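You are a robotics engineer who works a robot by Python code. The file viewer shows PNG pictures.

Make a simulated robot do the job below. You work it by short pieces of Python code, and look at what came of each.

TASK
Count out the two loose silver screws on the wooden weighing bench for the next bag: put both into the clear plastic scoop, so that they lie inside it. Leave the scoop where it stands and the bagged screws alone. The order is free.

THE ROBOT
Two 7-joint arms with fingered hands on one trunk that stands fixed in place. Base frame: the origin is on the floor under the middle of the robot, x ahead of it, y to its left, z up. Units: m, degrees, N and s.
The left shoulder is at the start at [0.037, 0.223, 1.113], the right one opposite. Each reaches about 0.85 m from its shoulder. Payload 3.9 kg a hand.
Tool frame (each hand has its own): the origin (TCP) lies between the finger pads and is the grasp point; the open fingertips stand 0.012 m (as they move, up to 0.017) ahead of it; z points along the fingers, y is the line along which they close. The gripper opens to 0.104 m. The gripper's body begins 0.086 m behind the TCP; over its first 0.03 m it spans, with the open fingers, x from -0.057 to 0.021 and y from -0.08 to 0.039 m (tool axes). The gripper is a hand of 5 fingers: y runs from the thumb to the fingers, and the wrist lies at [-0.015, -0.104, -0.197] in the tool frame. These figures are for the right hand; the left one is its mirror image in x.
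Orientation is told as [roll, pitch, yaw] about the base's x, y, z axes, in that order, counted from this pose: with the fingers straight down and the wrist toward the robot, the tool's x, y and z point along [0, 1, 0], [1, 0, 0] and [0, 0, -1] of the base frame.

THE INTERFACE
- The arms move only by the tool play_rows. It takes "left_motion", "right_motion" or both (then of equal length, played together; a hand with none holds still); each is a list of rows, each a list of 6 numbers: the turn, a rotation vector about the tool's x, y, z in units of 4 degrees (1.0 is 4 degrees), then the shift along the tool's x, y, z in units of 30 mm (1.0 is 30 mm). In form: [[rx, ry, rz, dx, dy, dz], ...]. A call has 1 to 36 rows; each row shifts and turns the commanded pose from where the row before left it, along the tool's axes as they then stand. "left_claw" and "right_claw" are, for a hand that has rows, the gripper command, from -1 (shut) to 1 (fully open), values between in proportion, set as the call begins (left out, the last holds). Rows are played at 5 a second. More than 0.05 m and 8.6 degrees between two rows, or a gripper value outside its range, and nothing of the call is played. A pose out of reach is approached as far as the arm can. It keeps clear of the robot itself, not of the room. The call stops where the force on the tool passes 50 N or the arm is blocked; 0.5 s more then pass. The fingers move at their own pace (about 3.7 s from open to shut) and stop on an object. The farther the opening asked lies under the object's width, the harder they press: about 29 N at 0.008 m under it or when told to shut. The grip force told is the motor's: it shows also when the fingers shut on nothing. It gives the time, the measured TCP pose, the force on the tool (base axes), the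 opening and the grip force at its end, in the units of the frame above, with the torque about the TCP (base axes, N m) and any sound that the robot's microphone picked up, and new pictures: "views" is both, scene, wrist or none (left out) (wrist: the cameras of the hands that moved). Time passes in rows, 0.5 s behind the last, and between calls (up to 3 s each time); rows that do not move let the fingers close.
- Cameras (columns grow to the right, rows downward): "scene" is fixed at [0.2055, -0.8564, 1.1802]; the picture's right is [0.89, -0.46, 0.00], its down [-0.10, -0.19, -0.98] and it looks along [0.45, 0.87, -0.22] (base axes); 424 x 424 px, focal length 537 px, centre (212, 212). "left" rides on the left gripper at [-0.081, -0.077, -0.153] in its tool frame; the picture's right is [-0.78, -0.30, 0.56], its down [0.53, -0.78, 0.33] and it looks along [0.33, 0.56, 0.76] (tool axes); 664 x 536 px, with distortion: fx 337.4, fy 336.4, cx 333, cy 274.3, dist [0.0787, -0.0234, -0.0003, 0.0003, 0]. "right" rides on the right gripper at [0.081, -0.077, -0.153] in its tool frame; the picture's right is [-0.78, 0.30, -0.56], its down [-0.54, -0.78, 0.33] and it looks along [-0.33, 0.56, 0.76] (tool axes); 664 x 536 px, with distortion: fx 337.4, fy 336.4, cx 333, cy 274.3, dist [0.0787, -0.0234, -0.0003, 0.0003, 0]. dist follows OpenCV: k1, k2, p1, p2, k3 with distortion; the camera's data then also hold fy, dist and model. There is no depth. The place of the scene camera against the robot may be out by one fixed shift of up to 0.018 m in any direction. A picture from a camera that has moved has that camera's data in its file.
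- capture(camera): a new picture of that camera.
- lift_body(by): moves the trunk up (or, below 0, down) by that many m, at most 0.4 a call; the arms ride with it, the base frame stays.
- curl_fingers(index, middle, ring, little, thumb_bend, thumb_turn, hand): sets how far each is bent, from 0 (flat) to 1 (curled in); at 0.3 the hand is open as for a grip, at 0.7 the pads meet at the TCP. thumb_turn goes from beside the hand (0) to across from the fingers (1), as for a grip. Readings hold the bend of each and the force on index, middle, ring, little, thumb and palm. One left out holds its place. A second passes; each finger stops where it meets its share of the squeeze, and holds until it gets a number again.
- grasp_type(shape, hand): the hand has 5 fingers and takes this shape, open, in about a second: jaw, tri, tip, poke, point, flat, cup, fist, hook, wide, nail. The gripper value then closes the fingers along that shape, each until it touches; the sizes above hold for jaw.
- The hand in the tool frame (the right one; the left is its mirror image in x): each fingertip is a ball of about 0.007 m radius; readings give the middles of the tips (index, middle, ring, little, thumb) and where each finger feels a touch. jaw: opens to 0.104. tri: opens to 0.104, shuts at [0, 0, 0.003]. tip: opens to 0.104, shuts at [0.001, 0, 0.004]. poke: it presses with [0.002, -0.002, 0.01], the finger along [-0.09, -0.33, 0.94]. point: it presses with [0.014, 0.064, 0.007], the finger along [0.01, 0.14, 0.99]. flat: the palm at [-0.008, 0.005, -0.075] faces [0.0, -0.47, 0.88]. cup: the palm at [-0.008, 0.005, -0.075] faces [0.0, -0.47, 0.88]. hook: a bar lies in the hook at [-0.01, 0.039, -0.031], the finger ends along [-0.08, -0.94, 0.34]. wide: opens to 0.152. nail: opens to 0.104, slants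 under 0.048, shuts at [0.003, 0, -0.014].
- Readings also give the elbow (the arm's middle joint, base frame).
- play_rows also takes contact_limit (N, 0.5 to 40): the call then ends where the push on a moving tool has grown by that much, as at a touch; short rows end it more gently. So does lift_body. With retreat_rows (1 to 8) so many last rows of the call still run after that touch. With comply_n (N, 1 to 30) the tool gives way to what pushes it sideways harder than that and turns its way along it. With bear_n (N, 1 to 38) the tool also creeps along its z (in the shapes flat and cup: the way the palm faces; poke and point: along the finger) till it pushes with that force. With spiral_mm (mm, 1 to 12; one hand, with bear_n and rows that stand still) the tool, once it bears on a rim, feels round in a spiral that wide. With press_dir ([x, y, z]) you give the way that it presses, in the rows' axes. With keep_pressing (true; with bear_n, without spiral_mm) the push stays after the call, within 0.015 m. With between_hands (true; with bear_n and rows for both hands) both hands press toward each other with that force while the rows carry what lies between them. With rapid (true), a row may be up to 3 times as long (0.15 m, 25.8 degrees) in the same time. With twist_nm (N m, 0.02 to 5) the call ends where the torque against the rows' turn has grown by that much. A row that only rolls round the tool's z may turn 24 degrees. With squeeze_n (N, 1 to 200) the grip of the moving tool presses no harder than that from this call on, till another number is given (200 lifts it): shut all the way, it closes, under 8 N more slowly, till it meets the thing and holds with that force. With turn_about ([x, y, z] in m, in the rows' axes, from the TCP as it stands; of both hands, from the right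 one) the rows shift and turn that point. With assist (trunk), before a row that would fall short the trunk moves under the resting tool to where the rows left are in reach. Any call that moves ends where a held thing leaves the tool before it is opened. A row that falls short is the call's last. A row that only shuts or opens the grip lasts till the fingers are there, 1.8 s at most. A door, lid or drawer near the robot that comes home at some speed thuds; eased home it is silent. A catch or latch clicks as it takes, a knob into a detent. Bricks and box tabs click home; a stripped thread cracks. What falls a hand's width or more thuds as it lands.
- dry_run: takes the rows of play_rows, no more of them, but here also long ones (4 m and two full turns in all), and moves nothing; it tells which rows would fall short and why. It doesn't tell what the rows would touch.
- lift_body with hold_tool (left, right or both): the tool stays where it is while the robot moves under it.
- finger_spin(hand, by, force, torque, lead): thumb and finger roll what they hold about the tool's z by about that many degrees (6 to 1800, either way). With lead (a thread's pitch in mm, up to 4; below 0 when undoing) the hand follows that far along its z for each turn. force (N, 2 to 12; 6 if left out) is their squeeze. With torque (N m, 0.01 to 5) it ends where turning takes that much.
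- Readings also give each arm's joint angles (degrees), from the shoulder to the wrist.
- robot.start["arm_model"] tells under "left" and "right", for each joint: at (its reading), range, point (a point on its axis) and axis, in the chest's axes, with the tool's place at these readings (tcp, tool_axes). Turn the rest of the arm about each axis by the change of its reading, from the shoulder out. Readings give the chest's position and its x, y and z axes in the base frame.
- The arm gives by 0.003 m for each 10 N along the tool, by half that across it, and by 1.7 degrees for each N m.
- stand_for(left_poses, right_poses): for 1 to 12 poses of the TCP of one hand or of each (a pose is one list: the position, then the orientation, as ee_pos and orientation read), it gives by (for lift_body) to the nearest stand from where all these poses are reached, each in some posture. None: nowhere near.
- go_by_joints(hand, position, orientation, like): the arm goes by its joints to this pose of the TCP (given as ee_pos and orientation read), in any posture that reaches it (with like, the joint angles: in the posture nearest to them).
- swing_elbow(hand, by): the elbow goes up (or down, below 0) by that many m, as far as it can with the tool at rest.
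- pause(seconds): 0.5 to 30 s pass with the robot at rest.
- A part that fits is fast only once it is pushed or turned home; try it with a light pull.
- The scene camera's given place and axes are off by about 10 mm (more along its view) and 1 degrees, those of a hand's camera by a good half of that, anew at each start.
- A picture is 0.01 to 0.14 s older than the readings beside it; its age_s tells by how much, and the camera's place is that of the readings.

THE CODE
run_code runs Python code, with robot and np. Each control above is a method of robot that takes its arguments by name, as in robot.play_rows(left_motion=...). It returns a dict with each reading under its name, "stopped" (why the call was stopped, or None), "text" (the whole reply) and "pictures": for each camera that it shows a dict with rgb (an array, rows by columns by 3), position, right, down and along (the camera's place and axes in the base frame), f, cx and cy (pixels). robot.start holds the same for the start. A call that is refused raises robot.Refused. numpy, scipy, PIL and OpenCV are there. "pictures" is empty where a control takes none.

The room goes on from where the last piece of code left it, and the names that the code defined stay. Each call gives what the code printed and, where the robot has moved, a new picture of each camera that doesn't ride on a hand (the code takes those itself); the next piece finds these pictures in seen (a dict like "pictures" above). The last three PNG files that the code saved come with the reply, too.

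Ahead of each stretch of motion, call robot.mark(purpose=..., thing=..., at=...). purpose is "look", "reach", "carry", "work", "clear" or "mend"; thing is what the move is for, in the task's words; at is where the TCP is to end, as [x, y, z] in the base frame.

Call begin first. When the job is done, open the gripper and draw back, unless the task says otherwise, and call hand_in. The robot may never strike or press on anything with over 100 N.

Request:
begin()

```text
The code runs in /workdir/runs/start0.
time: 0.0
left_ee_pos: [0.5488, 0.0535, 1.1733]
left_orientation: [0.0, 0.2, -0.1]
left_ft_force: [-0.2, -0.3, 0.0]
left_moment: [0.02, -0.02, 0.01]
left_grip_width: 0.1036
left_grasp_force: 0.2
left_shape: jaw
left_bend: [0.3, 0.3, 0.3, 0.3, 0.3, 0.97]
left_finger forces: [0.0, 0.1, 0.0, 0.0, 0.1, 0.0]
left_fingertips: [[-0.0063, 0.0579, 0.0019], [0.0106, 0.059, 0.0039], [0.0276, 0.06, 0.0002], [0.043, 0.0573, -0.0193], [0.0, -0.0594, 0.0018]]
left_joint angles: [105.1, 14.0, -53.9, 80.9, 57.1, -111.0, 52.1]
left_elbow: [0.3503, 0.2869, 1.1777]
right_ee_pos: [0.3786, -0.3715, 1.137]
right_orientation: [0.1, 0.2, 0.0]
right_ft_force: [0.6, 0.0, -0.7]
right_moment: [-0.02, -0.01, 0.0]
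right_grip_width: 0.1037
right_grasp_force: 0.1
right_shape: jaw
right_bend: [0.3, 0.3, 0.3, 0.3, 0.3, 0.97]
right_finger forces: [0.0, 0.0, 0.0, 0.0, 0.0, 0.0]
right_fingertips: [[0.0059, 0.0579, 0.003], [-0.0109, 0.0594, 0.0049], [-0.0287, 0.0591, -0.0002], [-0.043, 0.0573, -0.0195], [0.0001, -0.0593, 0.0025]]
right_joint angles: [77.2, 69.0, -16.7, 117.3, 83.0, -115.3, 35.1]
right_elbow: [0.1602, -0.5287, 1.0953]
trunk travel left (down, up): [-0.232, 0.16]
chest position: [-0.0009, 0.0001, 1.1165]
chest axes: [[0.9956, 0.0002, -0.0936], [0.0, 1.0, 0.0016], [0.0936, -0.0016, 0.9956]]
at 0 s; pictures: scene
```

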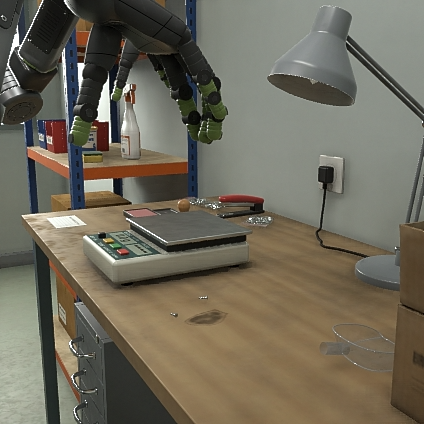

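```python
from PIL import Image
import json
print(robot.start.keys())
P={}
for c in ['scene','left','right']:
    r=robot.capture(camera=c)
    p=r['pictures'][c]; P[c]=p
    print(c,{k:v for k,v in p.items() if k!='rgb'})
    im=Image.fromarray(p['rgb'])
    if c=='scene': im=im.resize((1272,1272),Image.LANCZOS)
    else: im=im.resize((1328,1072),Image.LANCZOS)
    im.save(c+'0.png')
print(robot.start['arm_model'])
```

```text
dict_keys(['stopped', 'text', 'time', 'left_ee_pos', 'left_orientation', 'left_ft_force', 'left_moment', 'left_grip_width', 'left_grasp_force', 'left_shape', 'left_bend', 'left_finger forces', 'left_fingertips', 'left_joint angles', 'left_elbow', 'right_ee_pos', 'right_orientation', 'right_ft_force', 'right_moment', 'right_grip_width', 'right_grasp_force', 'right_shape', 'right_bend', 'right_finger forces', 'right_fingertips', 'right_joint angles', 'right_elbow', 'trunk travel left (down, up)', 'chest position', 'chest axes', 'pictures', 'arm_model'])
scene {'position': array([ 0.2055, -0.8564,  1.1802]), 'right': array([ 0.8898, -0.4564,  0.    ]), 'down': array([-0.0987, -0.1924, -0.9763]), 'along': array([ 0.4456,  0.8687, -0.2162]), 'f': 536.8, 'cx': 212.0, 'cy': 212.0, 'age_s': 0.079}
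left {'position': array([ 0.4729, -0.0287,  1.3244]), 'right': array([-0.2953, -0.776 , -0.5575]), 'down': array([-0.7769,  0.5347, -0.3326]), 'along': array([ 0.5561,  0.3348, -0.7607]), 'f': 337.4, 'cx': 333.0, 'cy': 274.3, 'fy': 336.4, 'dist': array([ 0.0787, -0.0234, -0.0003,  0.0003,  0.    ]), 'model': 'radial', 'age_s': 0.028}
right {'position': array([ 0.3007, -0.2919,  1.2902]), 'right': array([ 0.2976, -0.7763,  0.5556]), 'down': array([-0.7764, -0.5354, -0.3322]), 'along': array([ 0.5554, -0.3325, -0.7621]), 'f': 337.4, 'cx': 333.0, 'cy': 274.3, 'fy': 336.4, 'dist': array([ 0.0787, -0.0234, -0.0003,  0.0003,  0.    ]), 'model': 'radial', 'age_s': 0.039}
{'left': {'at': [105.07, 13.96, -53.92, 80.9, 57.11, -111.0, 52.12], 'range': [[-66.0, 170.0], [-23.0, 147.0], [-147.0, 147.0], [2.0, 144.0], [-164.0, 164.0], [-115.0, 115.0], [-172.0, 172.0]], 'point': [[0.0385, 0.1553, 0.0003], [0.0385, 0.2248, 0.0002], [0.1305, 0.2486, 0.025], [0.346, 0.2883, 0.0955], [0.382, 0.2244, 0.1617], [0.4195, 0.0732, 0.296], [0.4565, 0.0731, 0.2554]], 'axis': [[-0.0002, -1.0, 0.0016], [-0.2613, 0.0016, 0.9653], [-0.9368, -0.2415, -0.2532], [0.3482, -0.5727, -0.7421], [-0.182, 0.7353, -0.6529], [-0.5831, -0.6153, -0.5305], [-0.674, 0.0018, 0.7387]], 'slides': [False, False, False, False, False, False, False], 'tcp': [0.5419, 0.0577, 0.1094], 'tool_axes': [[0.0, 1.0, -0.0024], [0.9956, 0.0002, 0.0937], [0.0937, -0.0024, -0.9956]]}, 'right': {'at': [77.18, 68.96, -16.68, 117.35, 82.96, -115.27, 35.07], 'range': [[-66.0, 170.0], [-23.0, 147.0], [-147.0, 147.0], [2.0, 144.0], [-164.0, 164.0], [-115.0, 115.0], [-172.0, 172.0]], 'point': [[0.0384, -0.1518, 0.0008], [0.0384, -0.2213, 0.0009], [0.0728, -0.313, -0.0068], [0.1625, -0.525, -0.0071], [0.1981, -0.4902, 0.0782], [0.2514, -0.3829,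 0.2454], [0.2885, -0.383, 0.2048]], 'axis': [[-0.0002, -1.0, 0.0016], [-0.2206, -0.0015, -0.9754], [0.35, -0.9335, -0.0777], [-0.8088, -0.343, 0.4778], [0.259, 0.5216, 0.8129], [0.4249, -0.8174, 0.389], [0.6738, -0.0014, -0.7389]], 'slides': [False, False, False, False, False, False, False], 'tcp': [0.3738, -0.3683, 0.0588], 'tool_axes': [[-0.0004, 1.0, -0.0022], [0.9956, 0.0006, 0.0935], [0.0935, -0.0022, -0.9956]]}}
at 0 s; pictures: scene0.png, left0.png, right0.png
```

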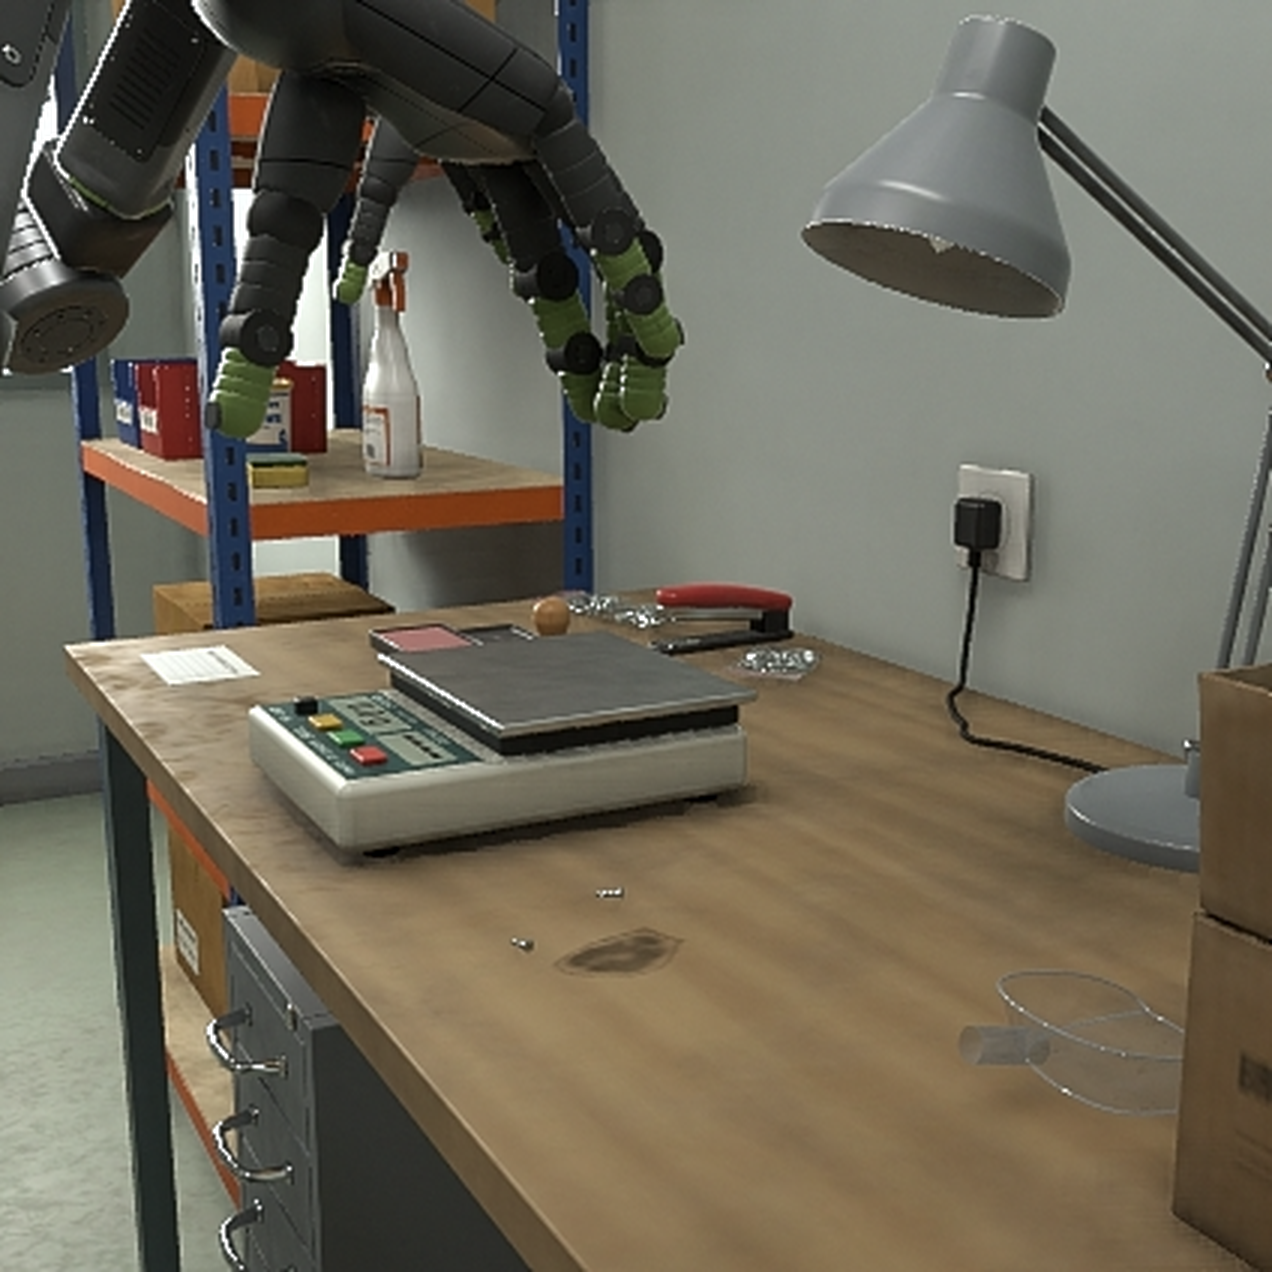

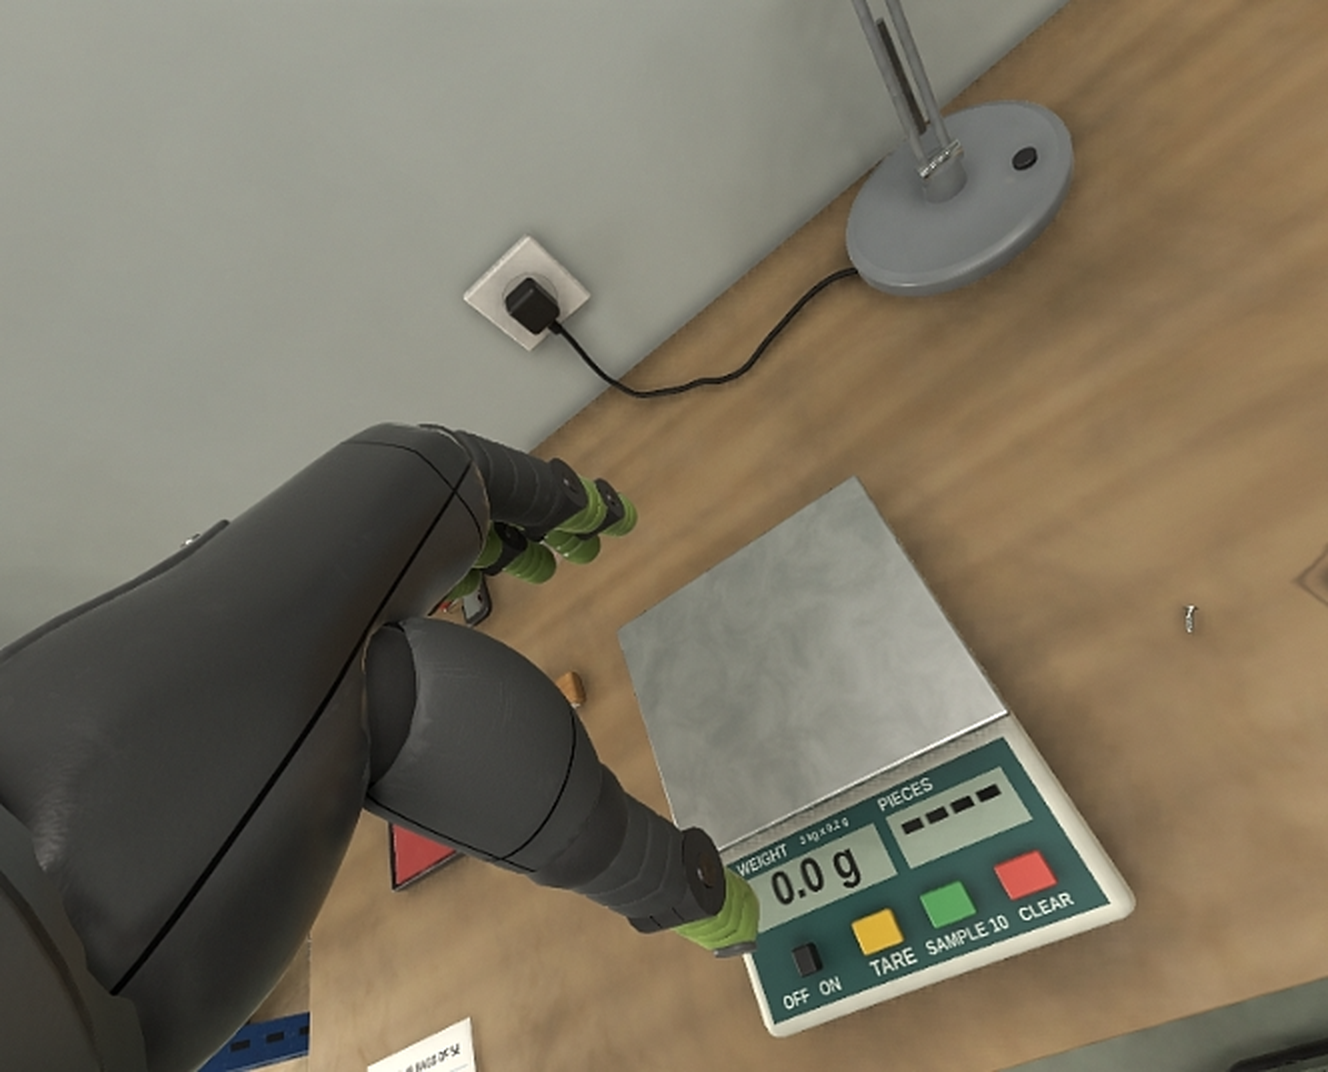

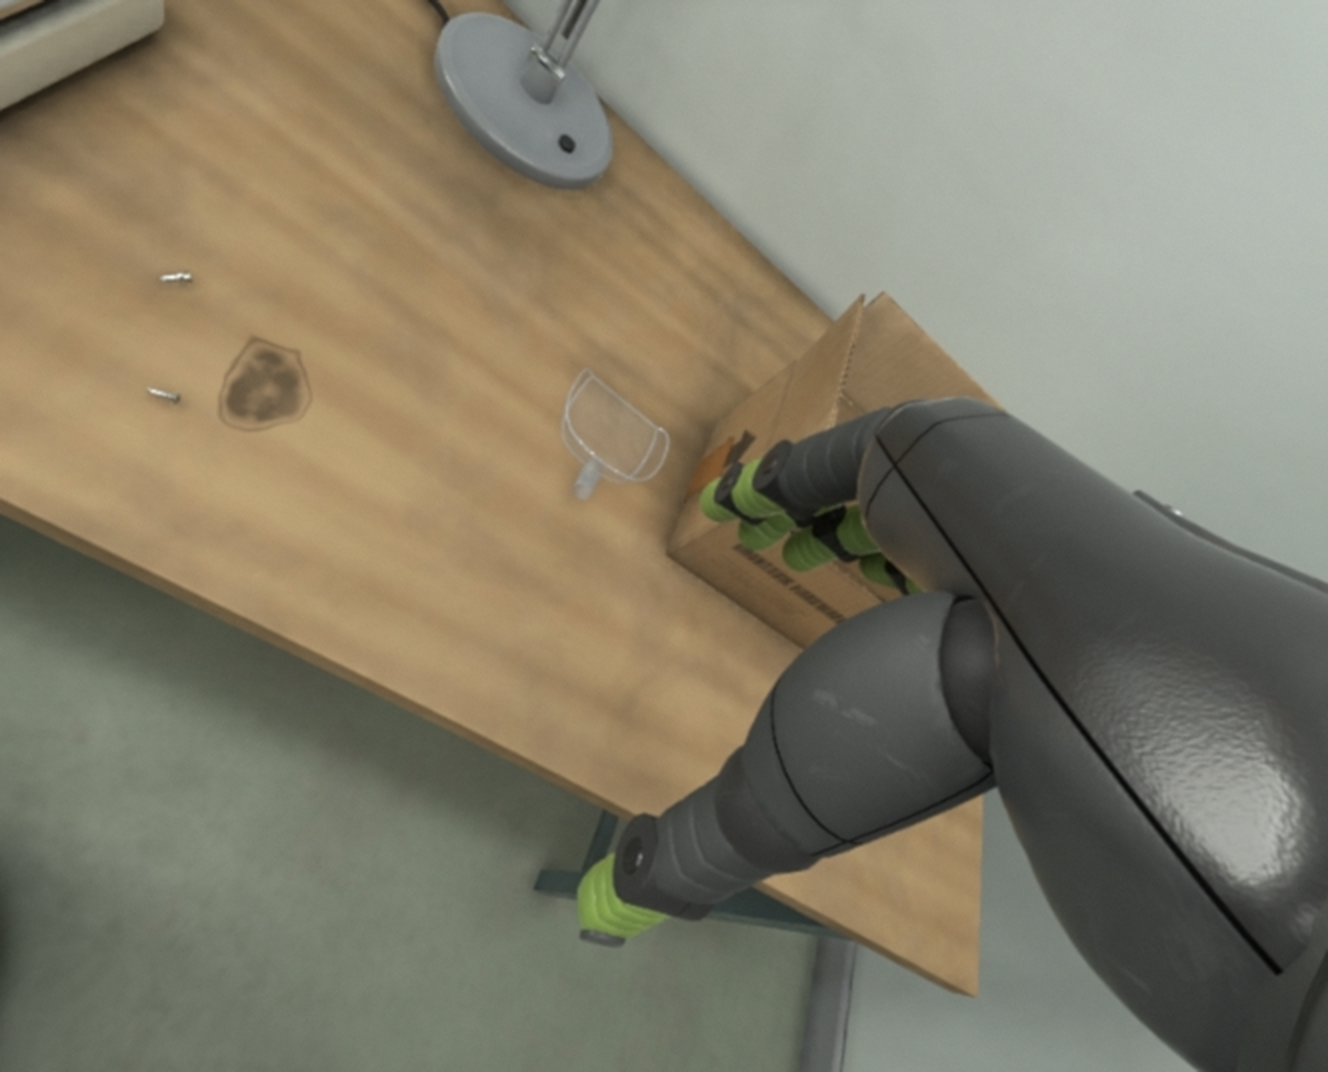

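```python
import cv2
from scipy.spatial.transform import Rotation as Rot
np.set_printoptions(precision=4,suppress=True)
def ray(p,u,v):
    if 'dist' in p:
        K=np.array([[p['f'],0,p['cx']],[0,p['fy'],p['cy']],[0,0,1]])
        x,y=cv2.undistortPoints(np.array([[[u,v]]],float),K,np.array(p['dist'],float))[0,0]
    else:
        x,y=(u-p['cx'])/p['f'],(v-p['cy'])/p['f']
    d=x*np.array(p['right'])+y*np.array(p['down'])+np.array(p['along'])
    return np.array(p['position']),d/np.linalg.norm(d)
def proj(p,X):
    d=np.array(X)-p['position']
    c=np.array([d@p['right'],d@p['down'],d@p['along']])
    if 'dist' in p:
        K=np.array([[p['f'],0,p['cx']],[0,p['fy'],p['cy']],[0,0,1]])
        return cv2.projectPoints(c[None],np.zeros(3),np.zeros(3),K,np.array(p['dist'],float))[0][0,0]
    return np.array([p['cx']+p['f']*c[0]/c[2],p['cy']+p['f']*c[1]/c[2]])
def tri(rs):
    A=np.zeros((3,3));b=np.zeros(3)
    for o,d in rs:
        M=np.eye(3)-np.outer(d,d);A+=M;b+=M@o
    X=np.linalg.solve(A,b)
    return X,[float(np.linalg.norm(np.cross(X-o,d))) for o,d in rs]
def onz(p,u,v,z):
    o,d=ray(p,u,v);return o+d*(z-o[2])/d[2]
def crop(p,u,v,h,name,s=10,w=None):
    w=w or h
    im=Image.fromarray(p['rgb']).crop((int(u-w),int(v-h),int(u+w),int(v+h)))
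    im=im.resize((im.width*s,im.height*s),Image.BICUBIC)
    if name: im.save(name)
    return im
S=lambda u,v:ray(P['scene'],(u+.5)/3-.5,(v+.5)/3-.5)
L=lambda u,v:ray(P['left'],(u+.5)/2-.5,(v+.5)/2-.5)
R=lambda u,v:ray(P['right'],(u+.5)/2-.5,(v+.5)/2-.5)
print('A',tri([S(610,893),L(1190,618),R(176,277)]))
print('A',tri([L(1190,618),R(176,277)]))
print('A',tri([S(610,893),R(176,277)]))
print('B',tri([S(522,943),R(164,395)]))
print('lamp button',tri([L(1025,157),R(567,144)]))
print('scoop handle end',tri([S(968,1045),R(583,493)]))
print('stain',tri([S(618,952),R(265,385)]))
print('box corner',tri([S(1172,1208),R(668,551)]))
crop(P['scene'],362,345,45,'a.png',10,60)
crop(P['right'],310,215,50,'b.png',10)
crop(P['right'],88,168,50,'c.png',10)
```

```text
A (array([ 0.5759, -0.1076,  0.8505]), [0.002670085544867778, 0.003823741361876144, 0.006093948921302775])
A (array([ 0.5791, -0.1077,  0.8454]), [0.0046187325322490395, 0.0046187325322488565])
A (array([ 0.5732, -0.1138,  0.8553]), [0.003403404146456243, 0.0034034041464562955])
B (array([ 0.5032, -0.1541,  0.8547]), [0.002661097391529698, 0.00266109739152957])
lamp button (array([ 0.9324, -0.228 ,  0.862 ]), [0.0056861689908663735, 0.005686168990866156])
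scoop handle end (array([ 0.5953, -0.3889,  0.8824]), [0.0013324194367168591, 0.0013324194367172143])
stain (array([ 0.5424, -0.1857,  0.8549]), [0.003545746148480773, 0.003545746148480853])
box corner (array([ 0.6142, -0.4822,  0.8565]), [0.0014857093099706555, 0.00148570930997073])
at 0 s; pictures: a.png, b.png, c.png
```

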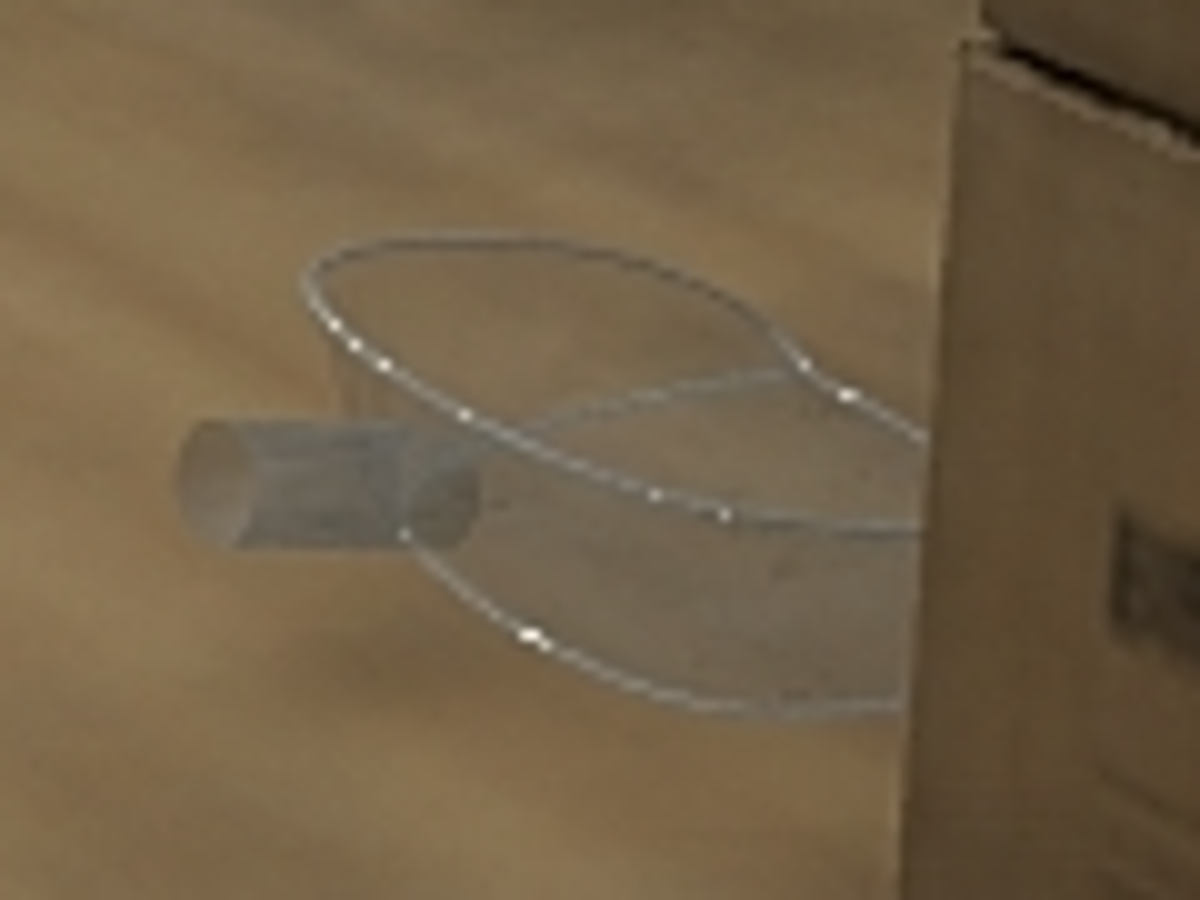

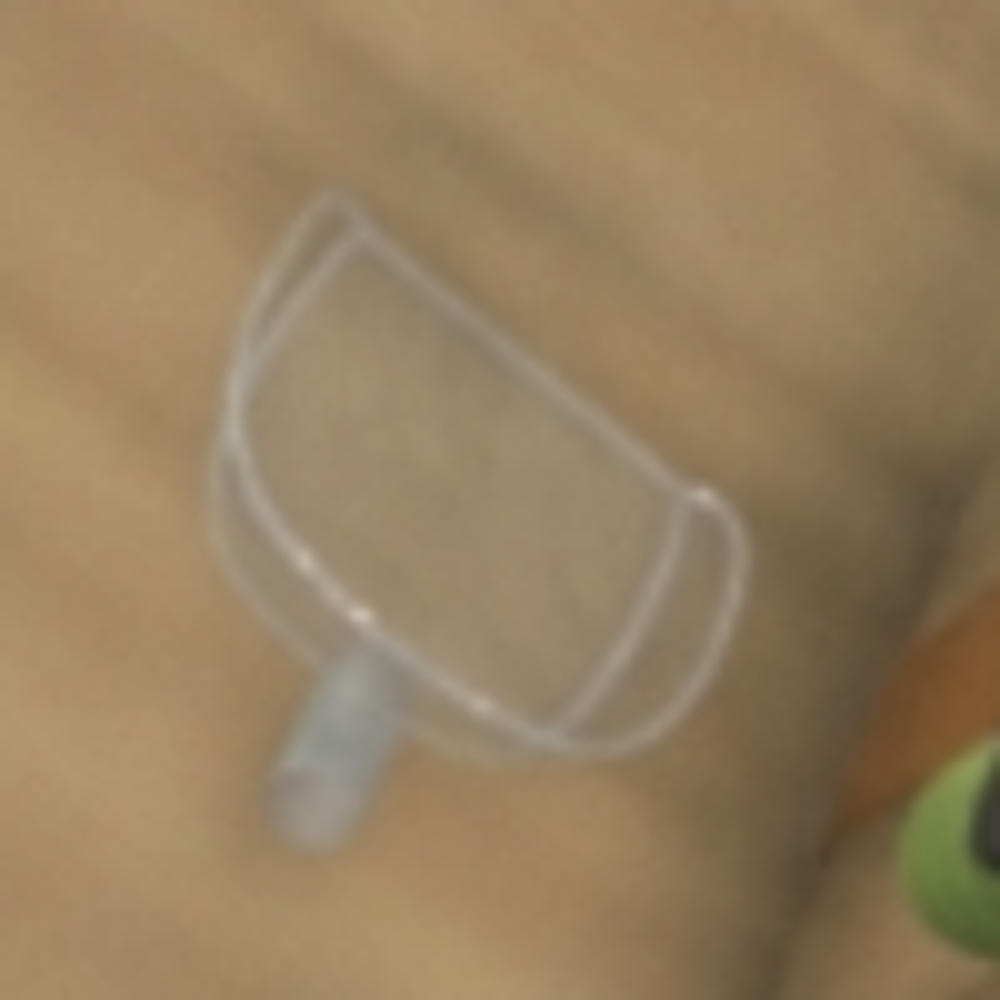

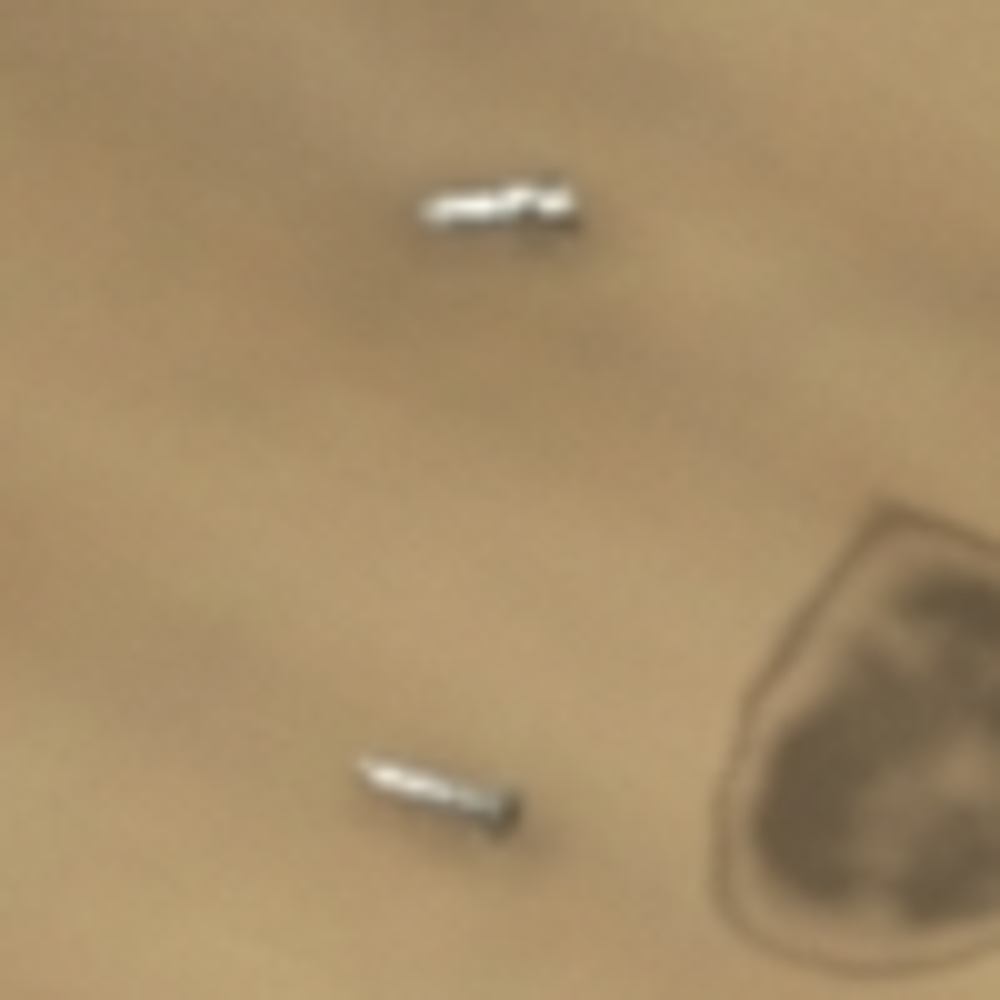

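```python
z=0.853
def cr(u0,v0,h,x,y,s=10,w=None):
    w=w or h
    return (int(u0-w)+(x+.5)/s-.5,int(v0-h)+(y+.5)/s-.5)
for n,(a,b) in {'A':((422,212),(578,205)),'B':((358,765),(520,815))}.items():
    t=onz(P['right'],*cr(88,168,50,*a),z+.002);h=onz(P['right'],*cr(88,168,50,*b),z+.003)
    print(n,t,h,np.linalg.norm(t-h),np.degrees(np.arctan2(*(h-t)[1::-1])))
for n,a in {'lipL':(365,235),'lipR':(685,495),'backL':(215,520),'back':(350,680),'backR':(520,760),'R':(640,620),'L':(260,350)}.items():
    print(n,onz(P['right'],*cr(310,215,50,*a),z))
print('scene lipL',onz(P['scene'],*cr(362,345,45,800,372,w=60),z))
print(tri([ray(P['scene'],*cr(362,345,45,800,372,w=60)),ray(P['right'],*cr(310,215,50,365,235))]))
print('box top corner',tri([S(1199,673),R(838,395)]))
print('box bottom',onz(P['right'],668/2,551/2,z),onz(P['right'],712/2,430/2,z),onz(P['right'],805/2,645/2,z))
print('scale corner',tri([S(757,693),L(855,478)]),tri([S(500,728),L(1007,712)]),tri([S(345,790),L(1130,905)]))
for d in (.6,.7,.8,.9,1.0):
    o,dd=S(937,268);print(d,o+dd*d,'diam',270/3/537*d*(dd@P['scene']['along']))
print('lamp hinge',tri([L(940,160),R(547,62)]))
print('table edge',onz(P['right'],0,250,z),onz(P['right'],310,404,z))
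# lamp arm plane
for uv in [(880,0),(940,160)]: print(L(*uv))
for uv in [(580,0),(547,62)]: print(R(*uv))
crop(P['left'],595,309,20,'a.png',20)
crop(P['scene'],188,306,25,'b.png',20)
```

```text
A [ 0.5705 -0.1093  0.855 ] [ 0.5829 -0.1188  0.856 ] 0.01567054400256802 -37.35350767420316
B [ 0.5041 -0.1469  0.855 ] [ 0.5084 -0.1612  0.856 ] 0.01496443413458857 -73.29509298387914
lipL [ 0.7278 -0.358   0.853 ]
lipR [ 0.7249 -0.4306  0.853 ]
backL [ 0.656  -0.3593  0.853 ]
back [ 0.6451 -0.3911  0.853 ]
backR [ 0.6522 -0.4232  0.853 ]
R [ 0.6939 -0.4325  0.853 ]
L [ 0.6917 -0.3521  0.853 ]
scene lipL [ 0.7252 -0.3544  0.853 ]
(array([ 0.7235, -0.3571,  0.8555]), [0.0013256161152941245, 0.0013256161152940247])
box top corner (array([ 0.6349, -0.4605,  1.0534]), [0.008725443484009898, 0.008725443484009906])
box bottom [ 0.6184 -0.4852  0.853 ] [ 0.7682 -0.483   0.853 ] [ 0.6185 -0.6489  0.853 ]
scale corner (array([ 0.7295, -0.0002,  0.9209]), [0.0017464311793552087, 0.001746431179355187]) (array([ 0.5541, -0.0001,  0.9211]), [0.000631954467216276, 0.0006319544672162607]) (array([0.4606, 0.0034, 0.8953]), [0.0017241560580080733, 0.001724156058008112])
0.6 [ 0.5703 -0.3801  1.1845] diam 0.0964385026077116
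0.7 [ 0.6311 -0.3007  1.1852] diam 0.11251158637566352
0.8 [ 0.6919 -0.2213  1.186 ] diam 0.12858467014361546
0.9 [ 0.7527 -0.1419  1.1867] diam 0.1446577539115674
1.0 [ 0.8135 -0.0625  1.1874] diam 0.16073083767951932
lamp hinge (array([ 0.9563, -0.1792,  0.8932]), [0.005767523883017689, 0.005767523883017414])
table edge [ 0.4147 -0.1417  0.853 ] [ 0.4136 -0.5205  0.853 ]
(array([ 0.4729, -0.0287,  1.3244]), array([ 0.8229, -0.2436, -0.5133]))
(array([ 0.4729, -0.0287,  1.3244]), array([ 0.7225, -0.2222, -0.6547]))
(array([ 0.3007, -0.2919,  1.2902]), array([ 0.8832,  0.1434, -0.4466]))
(array([ 0.3007, -0.2919,  1.2902]), array([ 0.8501,  0.142 , -0.5071]))
at 0 s; pictures: a.png, b.png
```

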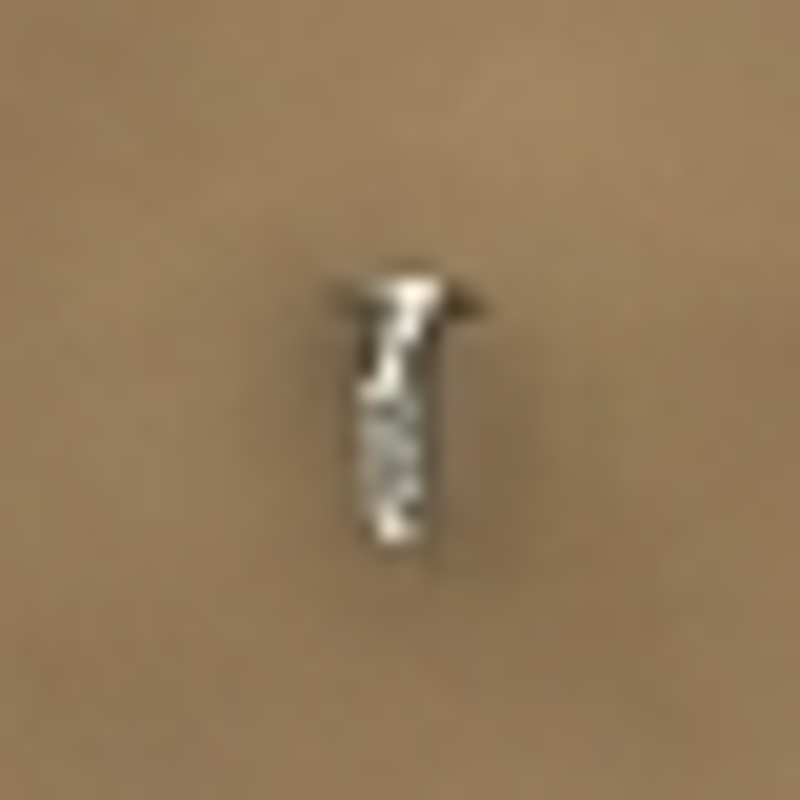

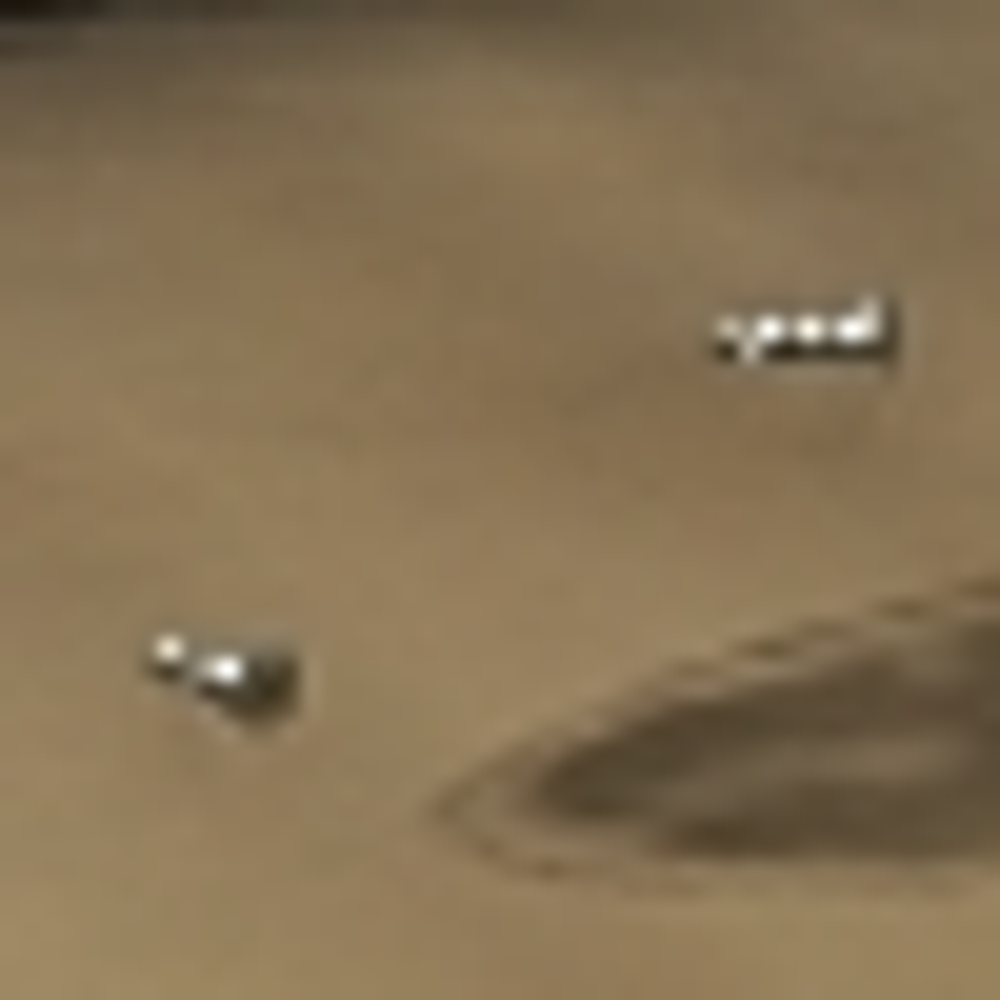

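```python
R0=np.array([[0,1,0],[1,0,0],[0,0,-1.]]).T
def Rof(o): return Rot.from_euler('xyz',o,degrees=True).as_matrix()@R0
last=robot.start
def pose(r=None):
    r=r or last
    return np.array(r['right_ee_pos']),Rof(r['right_orientation'])
def rows_from(p,Rm,poses):
    rows=[]
    for q,Q in poses:
        rv=Rot.from_matrix(Rm.T@Q).as_rotvec(degrees=True)/4
        d=Rm.T@(q-p)/0.03
        rows.append([float(x) for x in (*rv,*d)]);p,Rm=q,Q
    return rows
def path(ctrl,ori,n,start=None):
    """Bezier from the present pose through control points, eased"""
    from math import comb
    p,Rm=start or pose()
    C=[p]+[np.array(c,float) for c in ctrl];k=len(C)-1
    ts=np.linspace(0,1,400)
    B=sum(comb(k,i)*((1-ts)**(k-i)*ts**i)[:,None]*C[i] for i in range(k+1))
    s=np.r_[0,np.cumsum(np.linalg.norm(np.diff(B,axis=0),axis=1))];s=s/max(s[-1],1e-9)
    rv=Rot.from_matrix(Rm.T@Rof(ori)).as_rotvec()
    out=[]
    for i in range(1,n+1):
        t=i/n;e=t*t*(3-2*t)
        out.append((np.array([np.interp(e,s,B[:,j]) for j in range(3)]),Rm@Rot.from_rotvec(rv*e).as_matrix()))
    return rows_from(p,Rm,out)
def show(r):
    print('stopped',r['stopped'])
    print('\n'.join(l for l in r['text'].split('\n') if not l.startswith('left_')))
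print(robot.stand_for(right_poses=[[0.506,-0.154,0.85,0,0,17],[0.577,-0.114,0.85,0,0,53],[0.685,-0.388,0.87,0,0,0],[0.685,-0.388,0.94,0,0,0]])['text'])
rows=path([[0.49,-0.18,1.05],[0.506,-0.154,0.93]],[0,0,17],18)
print(robot.dry_run(right_motion=rows)['text'])
p,Rm=pose()
rows=rows_from(p,Rm,[(np.array(a[:3]),Rof(a[3:])) for a in [[0.506,-0.154,0.93,0,0,17],[0.506,-0.154,0.85,0,0,17],[0.506,-0.154,0.93,0,0,17],[0.685,-0.388,0.94,0,0,0],[0.685,-0.388,0.87,0,0,0],[0.685,-0.388,0.94,0,0,0],[0.577,-0.114,0.93,0,0,53],[0.577,-0.114,0.85,0,0,53]]])
print(robot.dry_run(right_motion=rows)['text'])
```

```text
by: -0.2
every row is in reach
right fingertips at the last pose, as now bent (base frame): [[0.558, -0.131, 0.929], [0.564, -0.147, 0.928], [0.569, -0.163, 0.932], [0.571, -0.178, 0.951], [0.448, -0.171, 0.93]]
every row is in reach
right fingertips at the last pose, as now bent (base frame): [[0.606, -0.064, 0.849], [0.62, -0.073, 0.848], [0.633, -0.083, 0.852], [0.644, -0.094, 0.871], [0.54, -0.161, 0.85]]
at 0 s; pictures: scene
```

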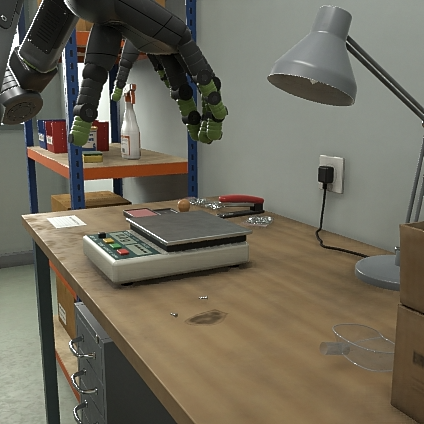

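```python
for a in [[0.506,-0.154,0.86,0,0,17],[0.577,-0.114,0.86,0,0,53],[0.685,-0.388,0.87,0,0,0],[0.685,-0.388,0.94,0,0,0],[0.675,-0.388,0.87,0,0,0],[0.675,-0.388,0.87,0,-10,0]]:
    print(a,robot.stand_for(right_poses=[a])['text'])
AM=robot.start['arm_model']['right']
def fk(q,r=None):
    r=r or last
    Cp=np.array(r['chest position']);CA=np.array(r['chest axes']).T
    Rm=np.eye(3);t=np.zeros(3);pts=[]
    for i in range(7):
        pt=np.array(AM['point'][i]);ax=np.array(AM['axis'][i])
        pts.append(Cp+CA@(Rm@pt+t))
        Ri=Rot.from_rotvec(ax/np.linalg.norm(ax)*np.radians(q[i]-AM['at'][i])).as_matrix()
        t=t+Rm@(pt-Ri@pt);Rm=Rm@Ri
    return Cp+CA@(Rm@np.array(AM['tcp'])+t),CA@Rm@np.array(AM['tool_axes']).T,np.array(pts)
from scipy.optimize import least_squares
rg=np.array(AM['range'])
def ik(a,q0):
    q0=np.clip(q0,rg[:,0]+.1,rg[:,1]-.1)
    def f(q):
        p,Rm,_=fk(q)
        return np.r_[(p-a[:3])*1000,Rot.from_matrix(Rm.T@Rof(a[3:])).as_rotvec(degrees=True)*3,(q-q0)*.02]
    s=least_squares(f,q0,bounds=(rg[:,0],rg[:,1]));return s.x,np.linalg.norm(s.fun[:6])
q=np.array(AM['at'])
for a in [[0.506,-0.154,0.93,0,0,17],[0.506,-0.154,0.86,0,0,17],[0.685,-0.388,0.94,0,0,0],[0.685,-0.388,0.87,0,0,0],[0.577,-0.114,0.93,0,0,53],[0.577,-0.114,0.86,0,0,53]]:
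    q,e=ik(np.array(a),q);pts=fk(q)[2];print(a,q.round(0),round(e,2),'elbow',pts[3],'wrist',pts[5])
```

```text
[0.506, -0.154, 0.86, 0, 0, 17] by: 0.0
[0.577, -0.114, 0.86, 0, 0, 53] by: 0.0
[0.685, -0.388, 0.87, 0, 0, 0] by: -0.2
[0.685, -0.388, 0.94, 0, 0, 0] by: -0.1
[0.675, -0.388, 0.87, 0, 0, 0] by: -0.2
[0.675, -0.388, 0.87, 0, -10, 0] by: -0.1
[0.506, -0.154, 0.93, 0, 0, 17] [ 62.  40. -44. 115.  50. -91.  36.] 0.01 elbow [ 0.2629 -0.4193  0.9808] wrist [ 0.4105 -0.1989  1.1272]
[0.506, -0.154, 0.86, 0, 0, 17] [ 53.  41. -47. 114.  43. -82.  36.] 0.0 elbow [ 0.2379 -0.4246  0.9518] wrist [ 0.4105 -0.1988  1.0572]
[0.685, -0.388, 0.94, 0, 0, 0] [ 76.  38. -40.  57.  51. -74.   5.] 0.02 elbow [ 0.2934 -0.4134  1.041 ] wrist [ 0.5806 -0.4029  1.1372]
[0.685, -0.388, 0.87, 0, 0, 0] [ 69.  38. -40.  56.  51. -66.   5.] 0.0 elbow [ 0.2832 -0.4123  1.0097] wrist [ 0.5806 -0.4029  1.0672]
[0.577, -0.114, 0.93, 0, 0, 53] [ 69.  30. -45.  86.  70. -81. -11.] 0.0 elbow [ 0.3061 -0.3704  0.9985] wrist [ 0.5261 -0.2064  1.1272]
[0.577, -0.114, 0.86, 0, 0, 53] [ 62.  30. -47.  85.  67. -74. -14.] 0.0 elbow [ 0.2891 -0.3721  0.9666] wrist [ 0.5261 -0.2064  1.0572]
at 0 s; pictures: scene
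```

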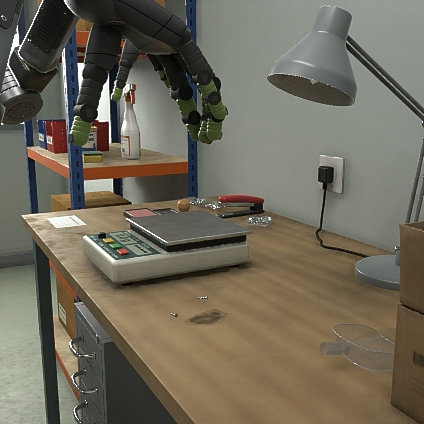

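```python
robot.mark(purpose="reach",thing="nearer loose silver screw",at=[0.506,-0.154,0.852])
last=robot.grasp_type(shape='nail',hand='right')
claw=lambda w:-1+2*w/0.104
rows=path([[0.49,-0.18,1.05],[0.506,-0.156,0.915]],[0,0,17],17)
last=robot.play_rows(right_motion=rows,right_claw=claw(0.018),views='both')
show(last)
V1=last['pictures'];r1=last
Image.fromarray(V1['right']['rgb']).resize((1328,1072),Image.LANCZOS).save('a.png')
Image.fromarray(V1['scene']['rgb']).resize((1272,1272),Image.LANCZOS).save('b.png')
```

```text
stopped None
time: 5.5
right_ee_pos: [0.5041, -0.1563, 0.9179]
right_orientation: [-0.1, 0.1, 16.8]
right_ft_force: [-0.3, 0.0, -0.9]
right_moment: [-0.01, 0.02, -0.02]
right_grip_width: 0.0174
right_grasp_force: 0.1
right_shape: nail
right_bend: [0.72, 0.93, 0.95, 0.96, 0.5, 1.0]
right_finger forces: [0.0, 0.0, 0.0, 0.0, 0.0, 0.1]
right_fingertips: [[0.0036, 0.0166, -0.0129], [-0.0095, -0.0039, -0.0468], [-0.0245, -0.0072, -0.0553], [-0.0365, -0.0076, -0.0618], [0.0033, -0.0172, -0.0152]]
right_joint angles: [68.4, 45.1, -55.8, 115.6, 52.7, -83.8, 42.5]
right_elbow: [0.261, -0.4439, 1.0136]
right joints allow a turn about the tool's z of: [150.0, -200.0]
trunk travel left (down, up): [-0.232, 0.16]
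chest position: [-0.0009, -0.0002, 1.1163]
chest axes: [[0.9956, 0.0001, -0.0942], [0.0, 1.0, 0.0008], [0.0942, -0.0008, 0.9956]]
at 5 s; pictures: scene, a.png, b.png
```

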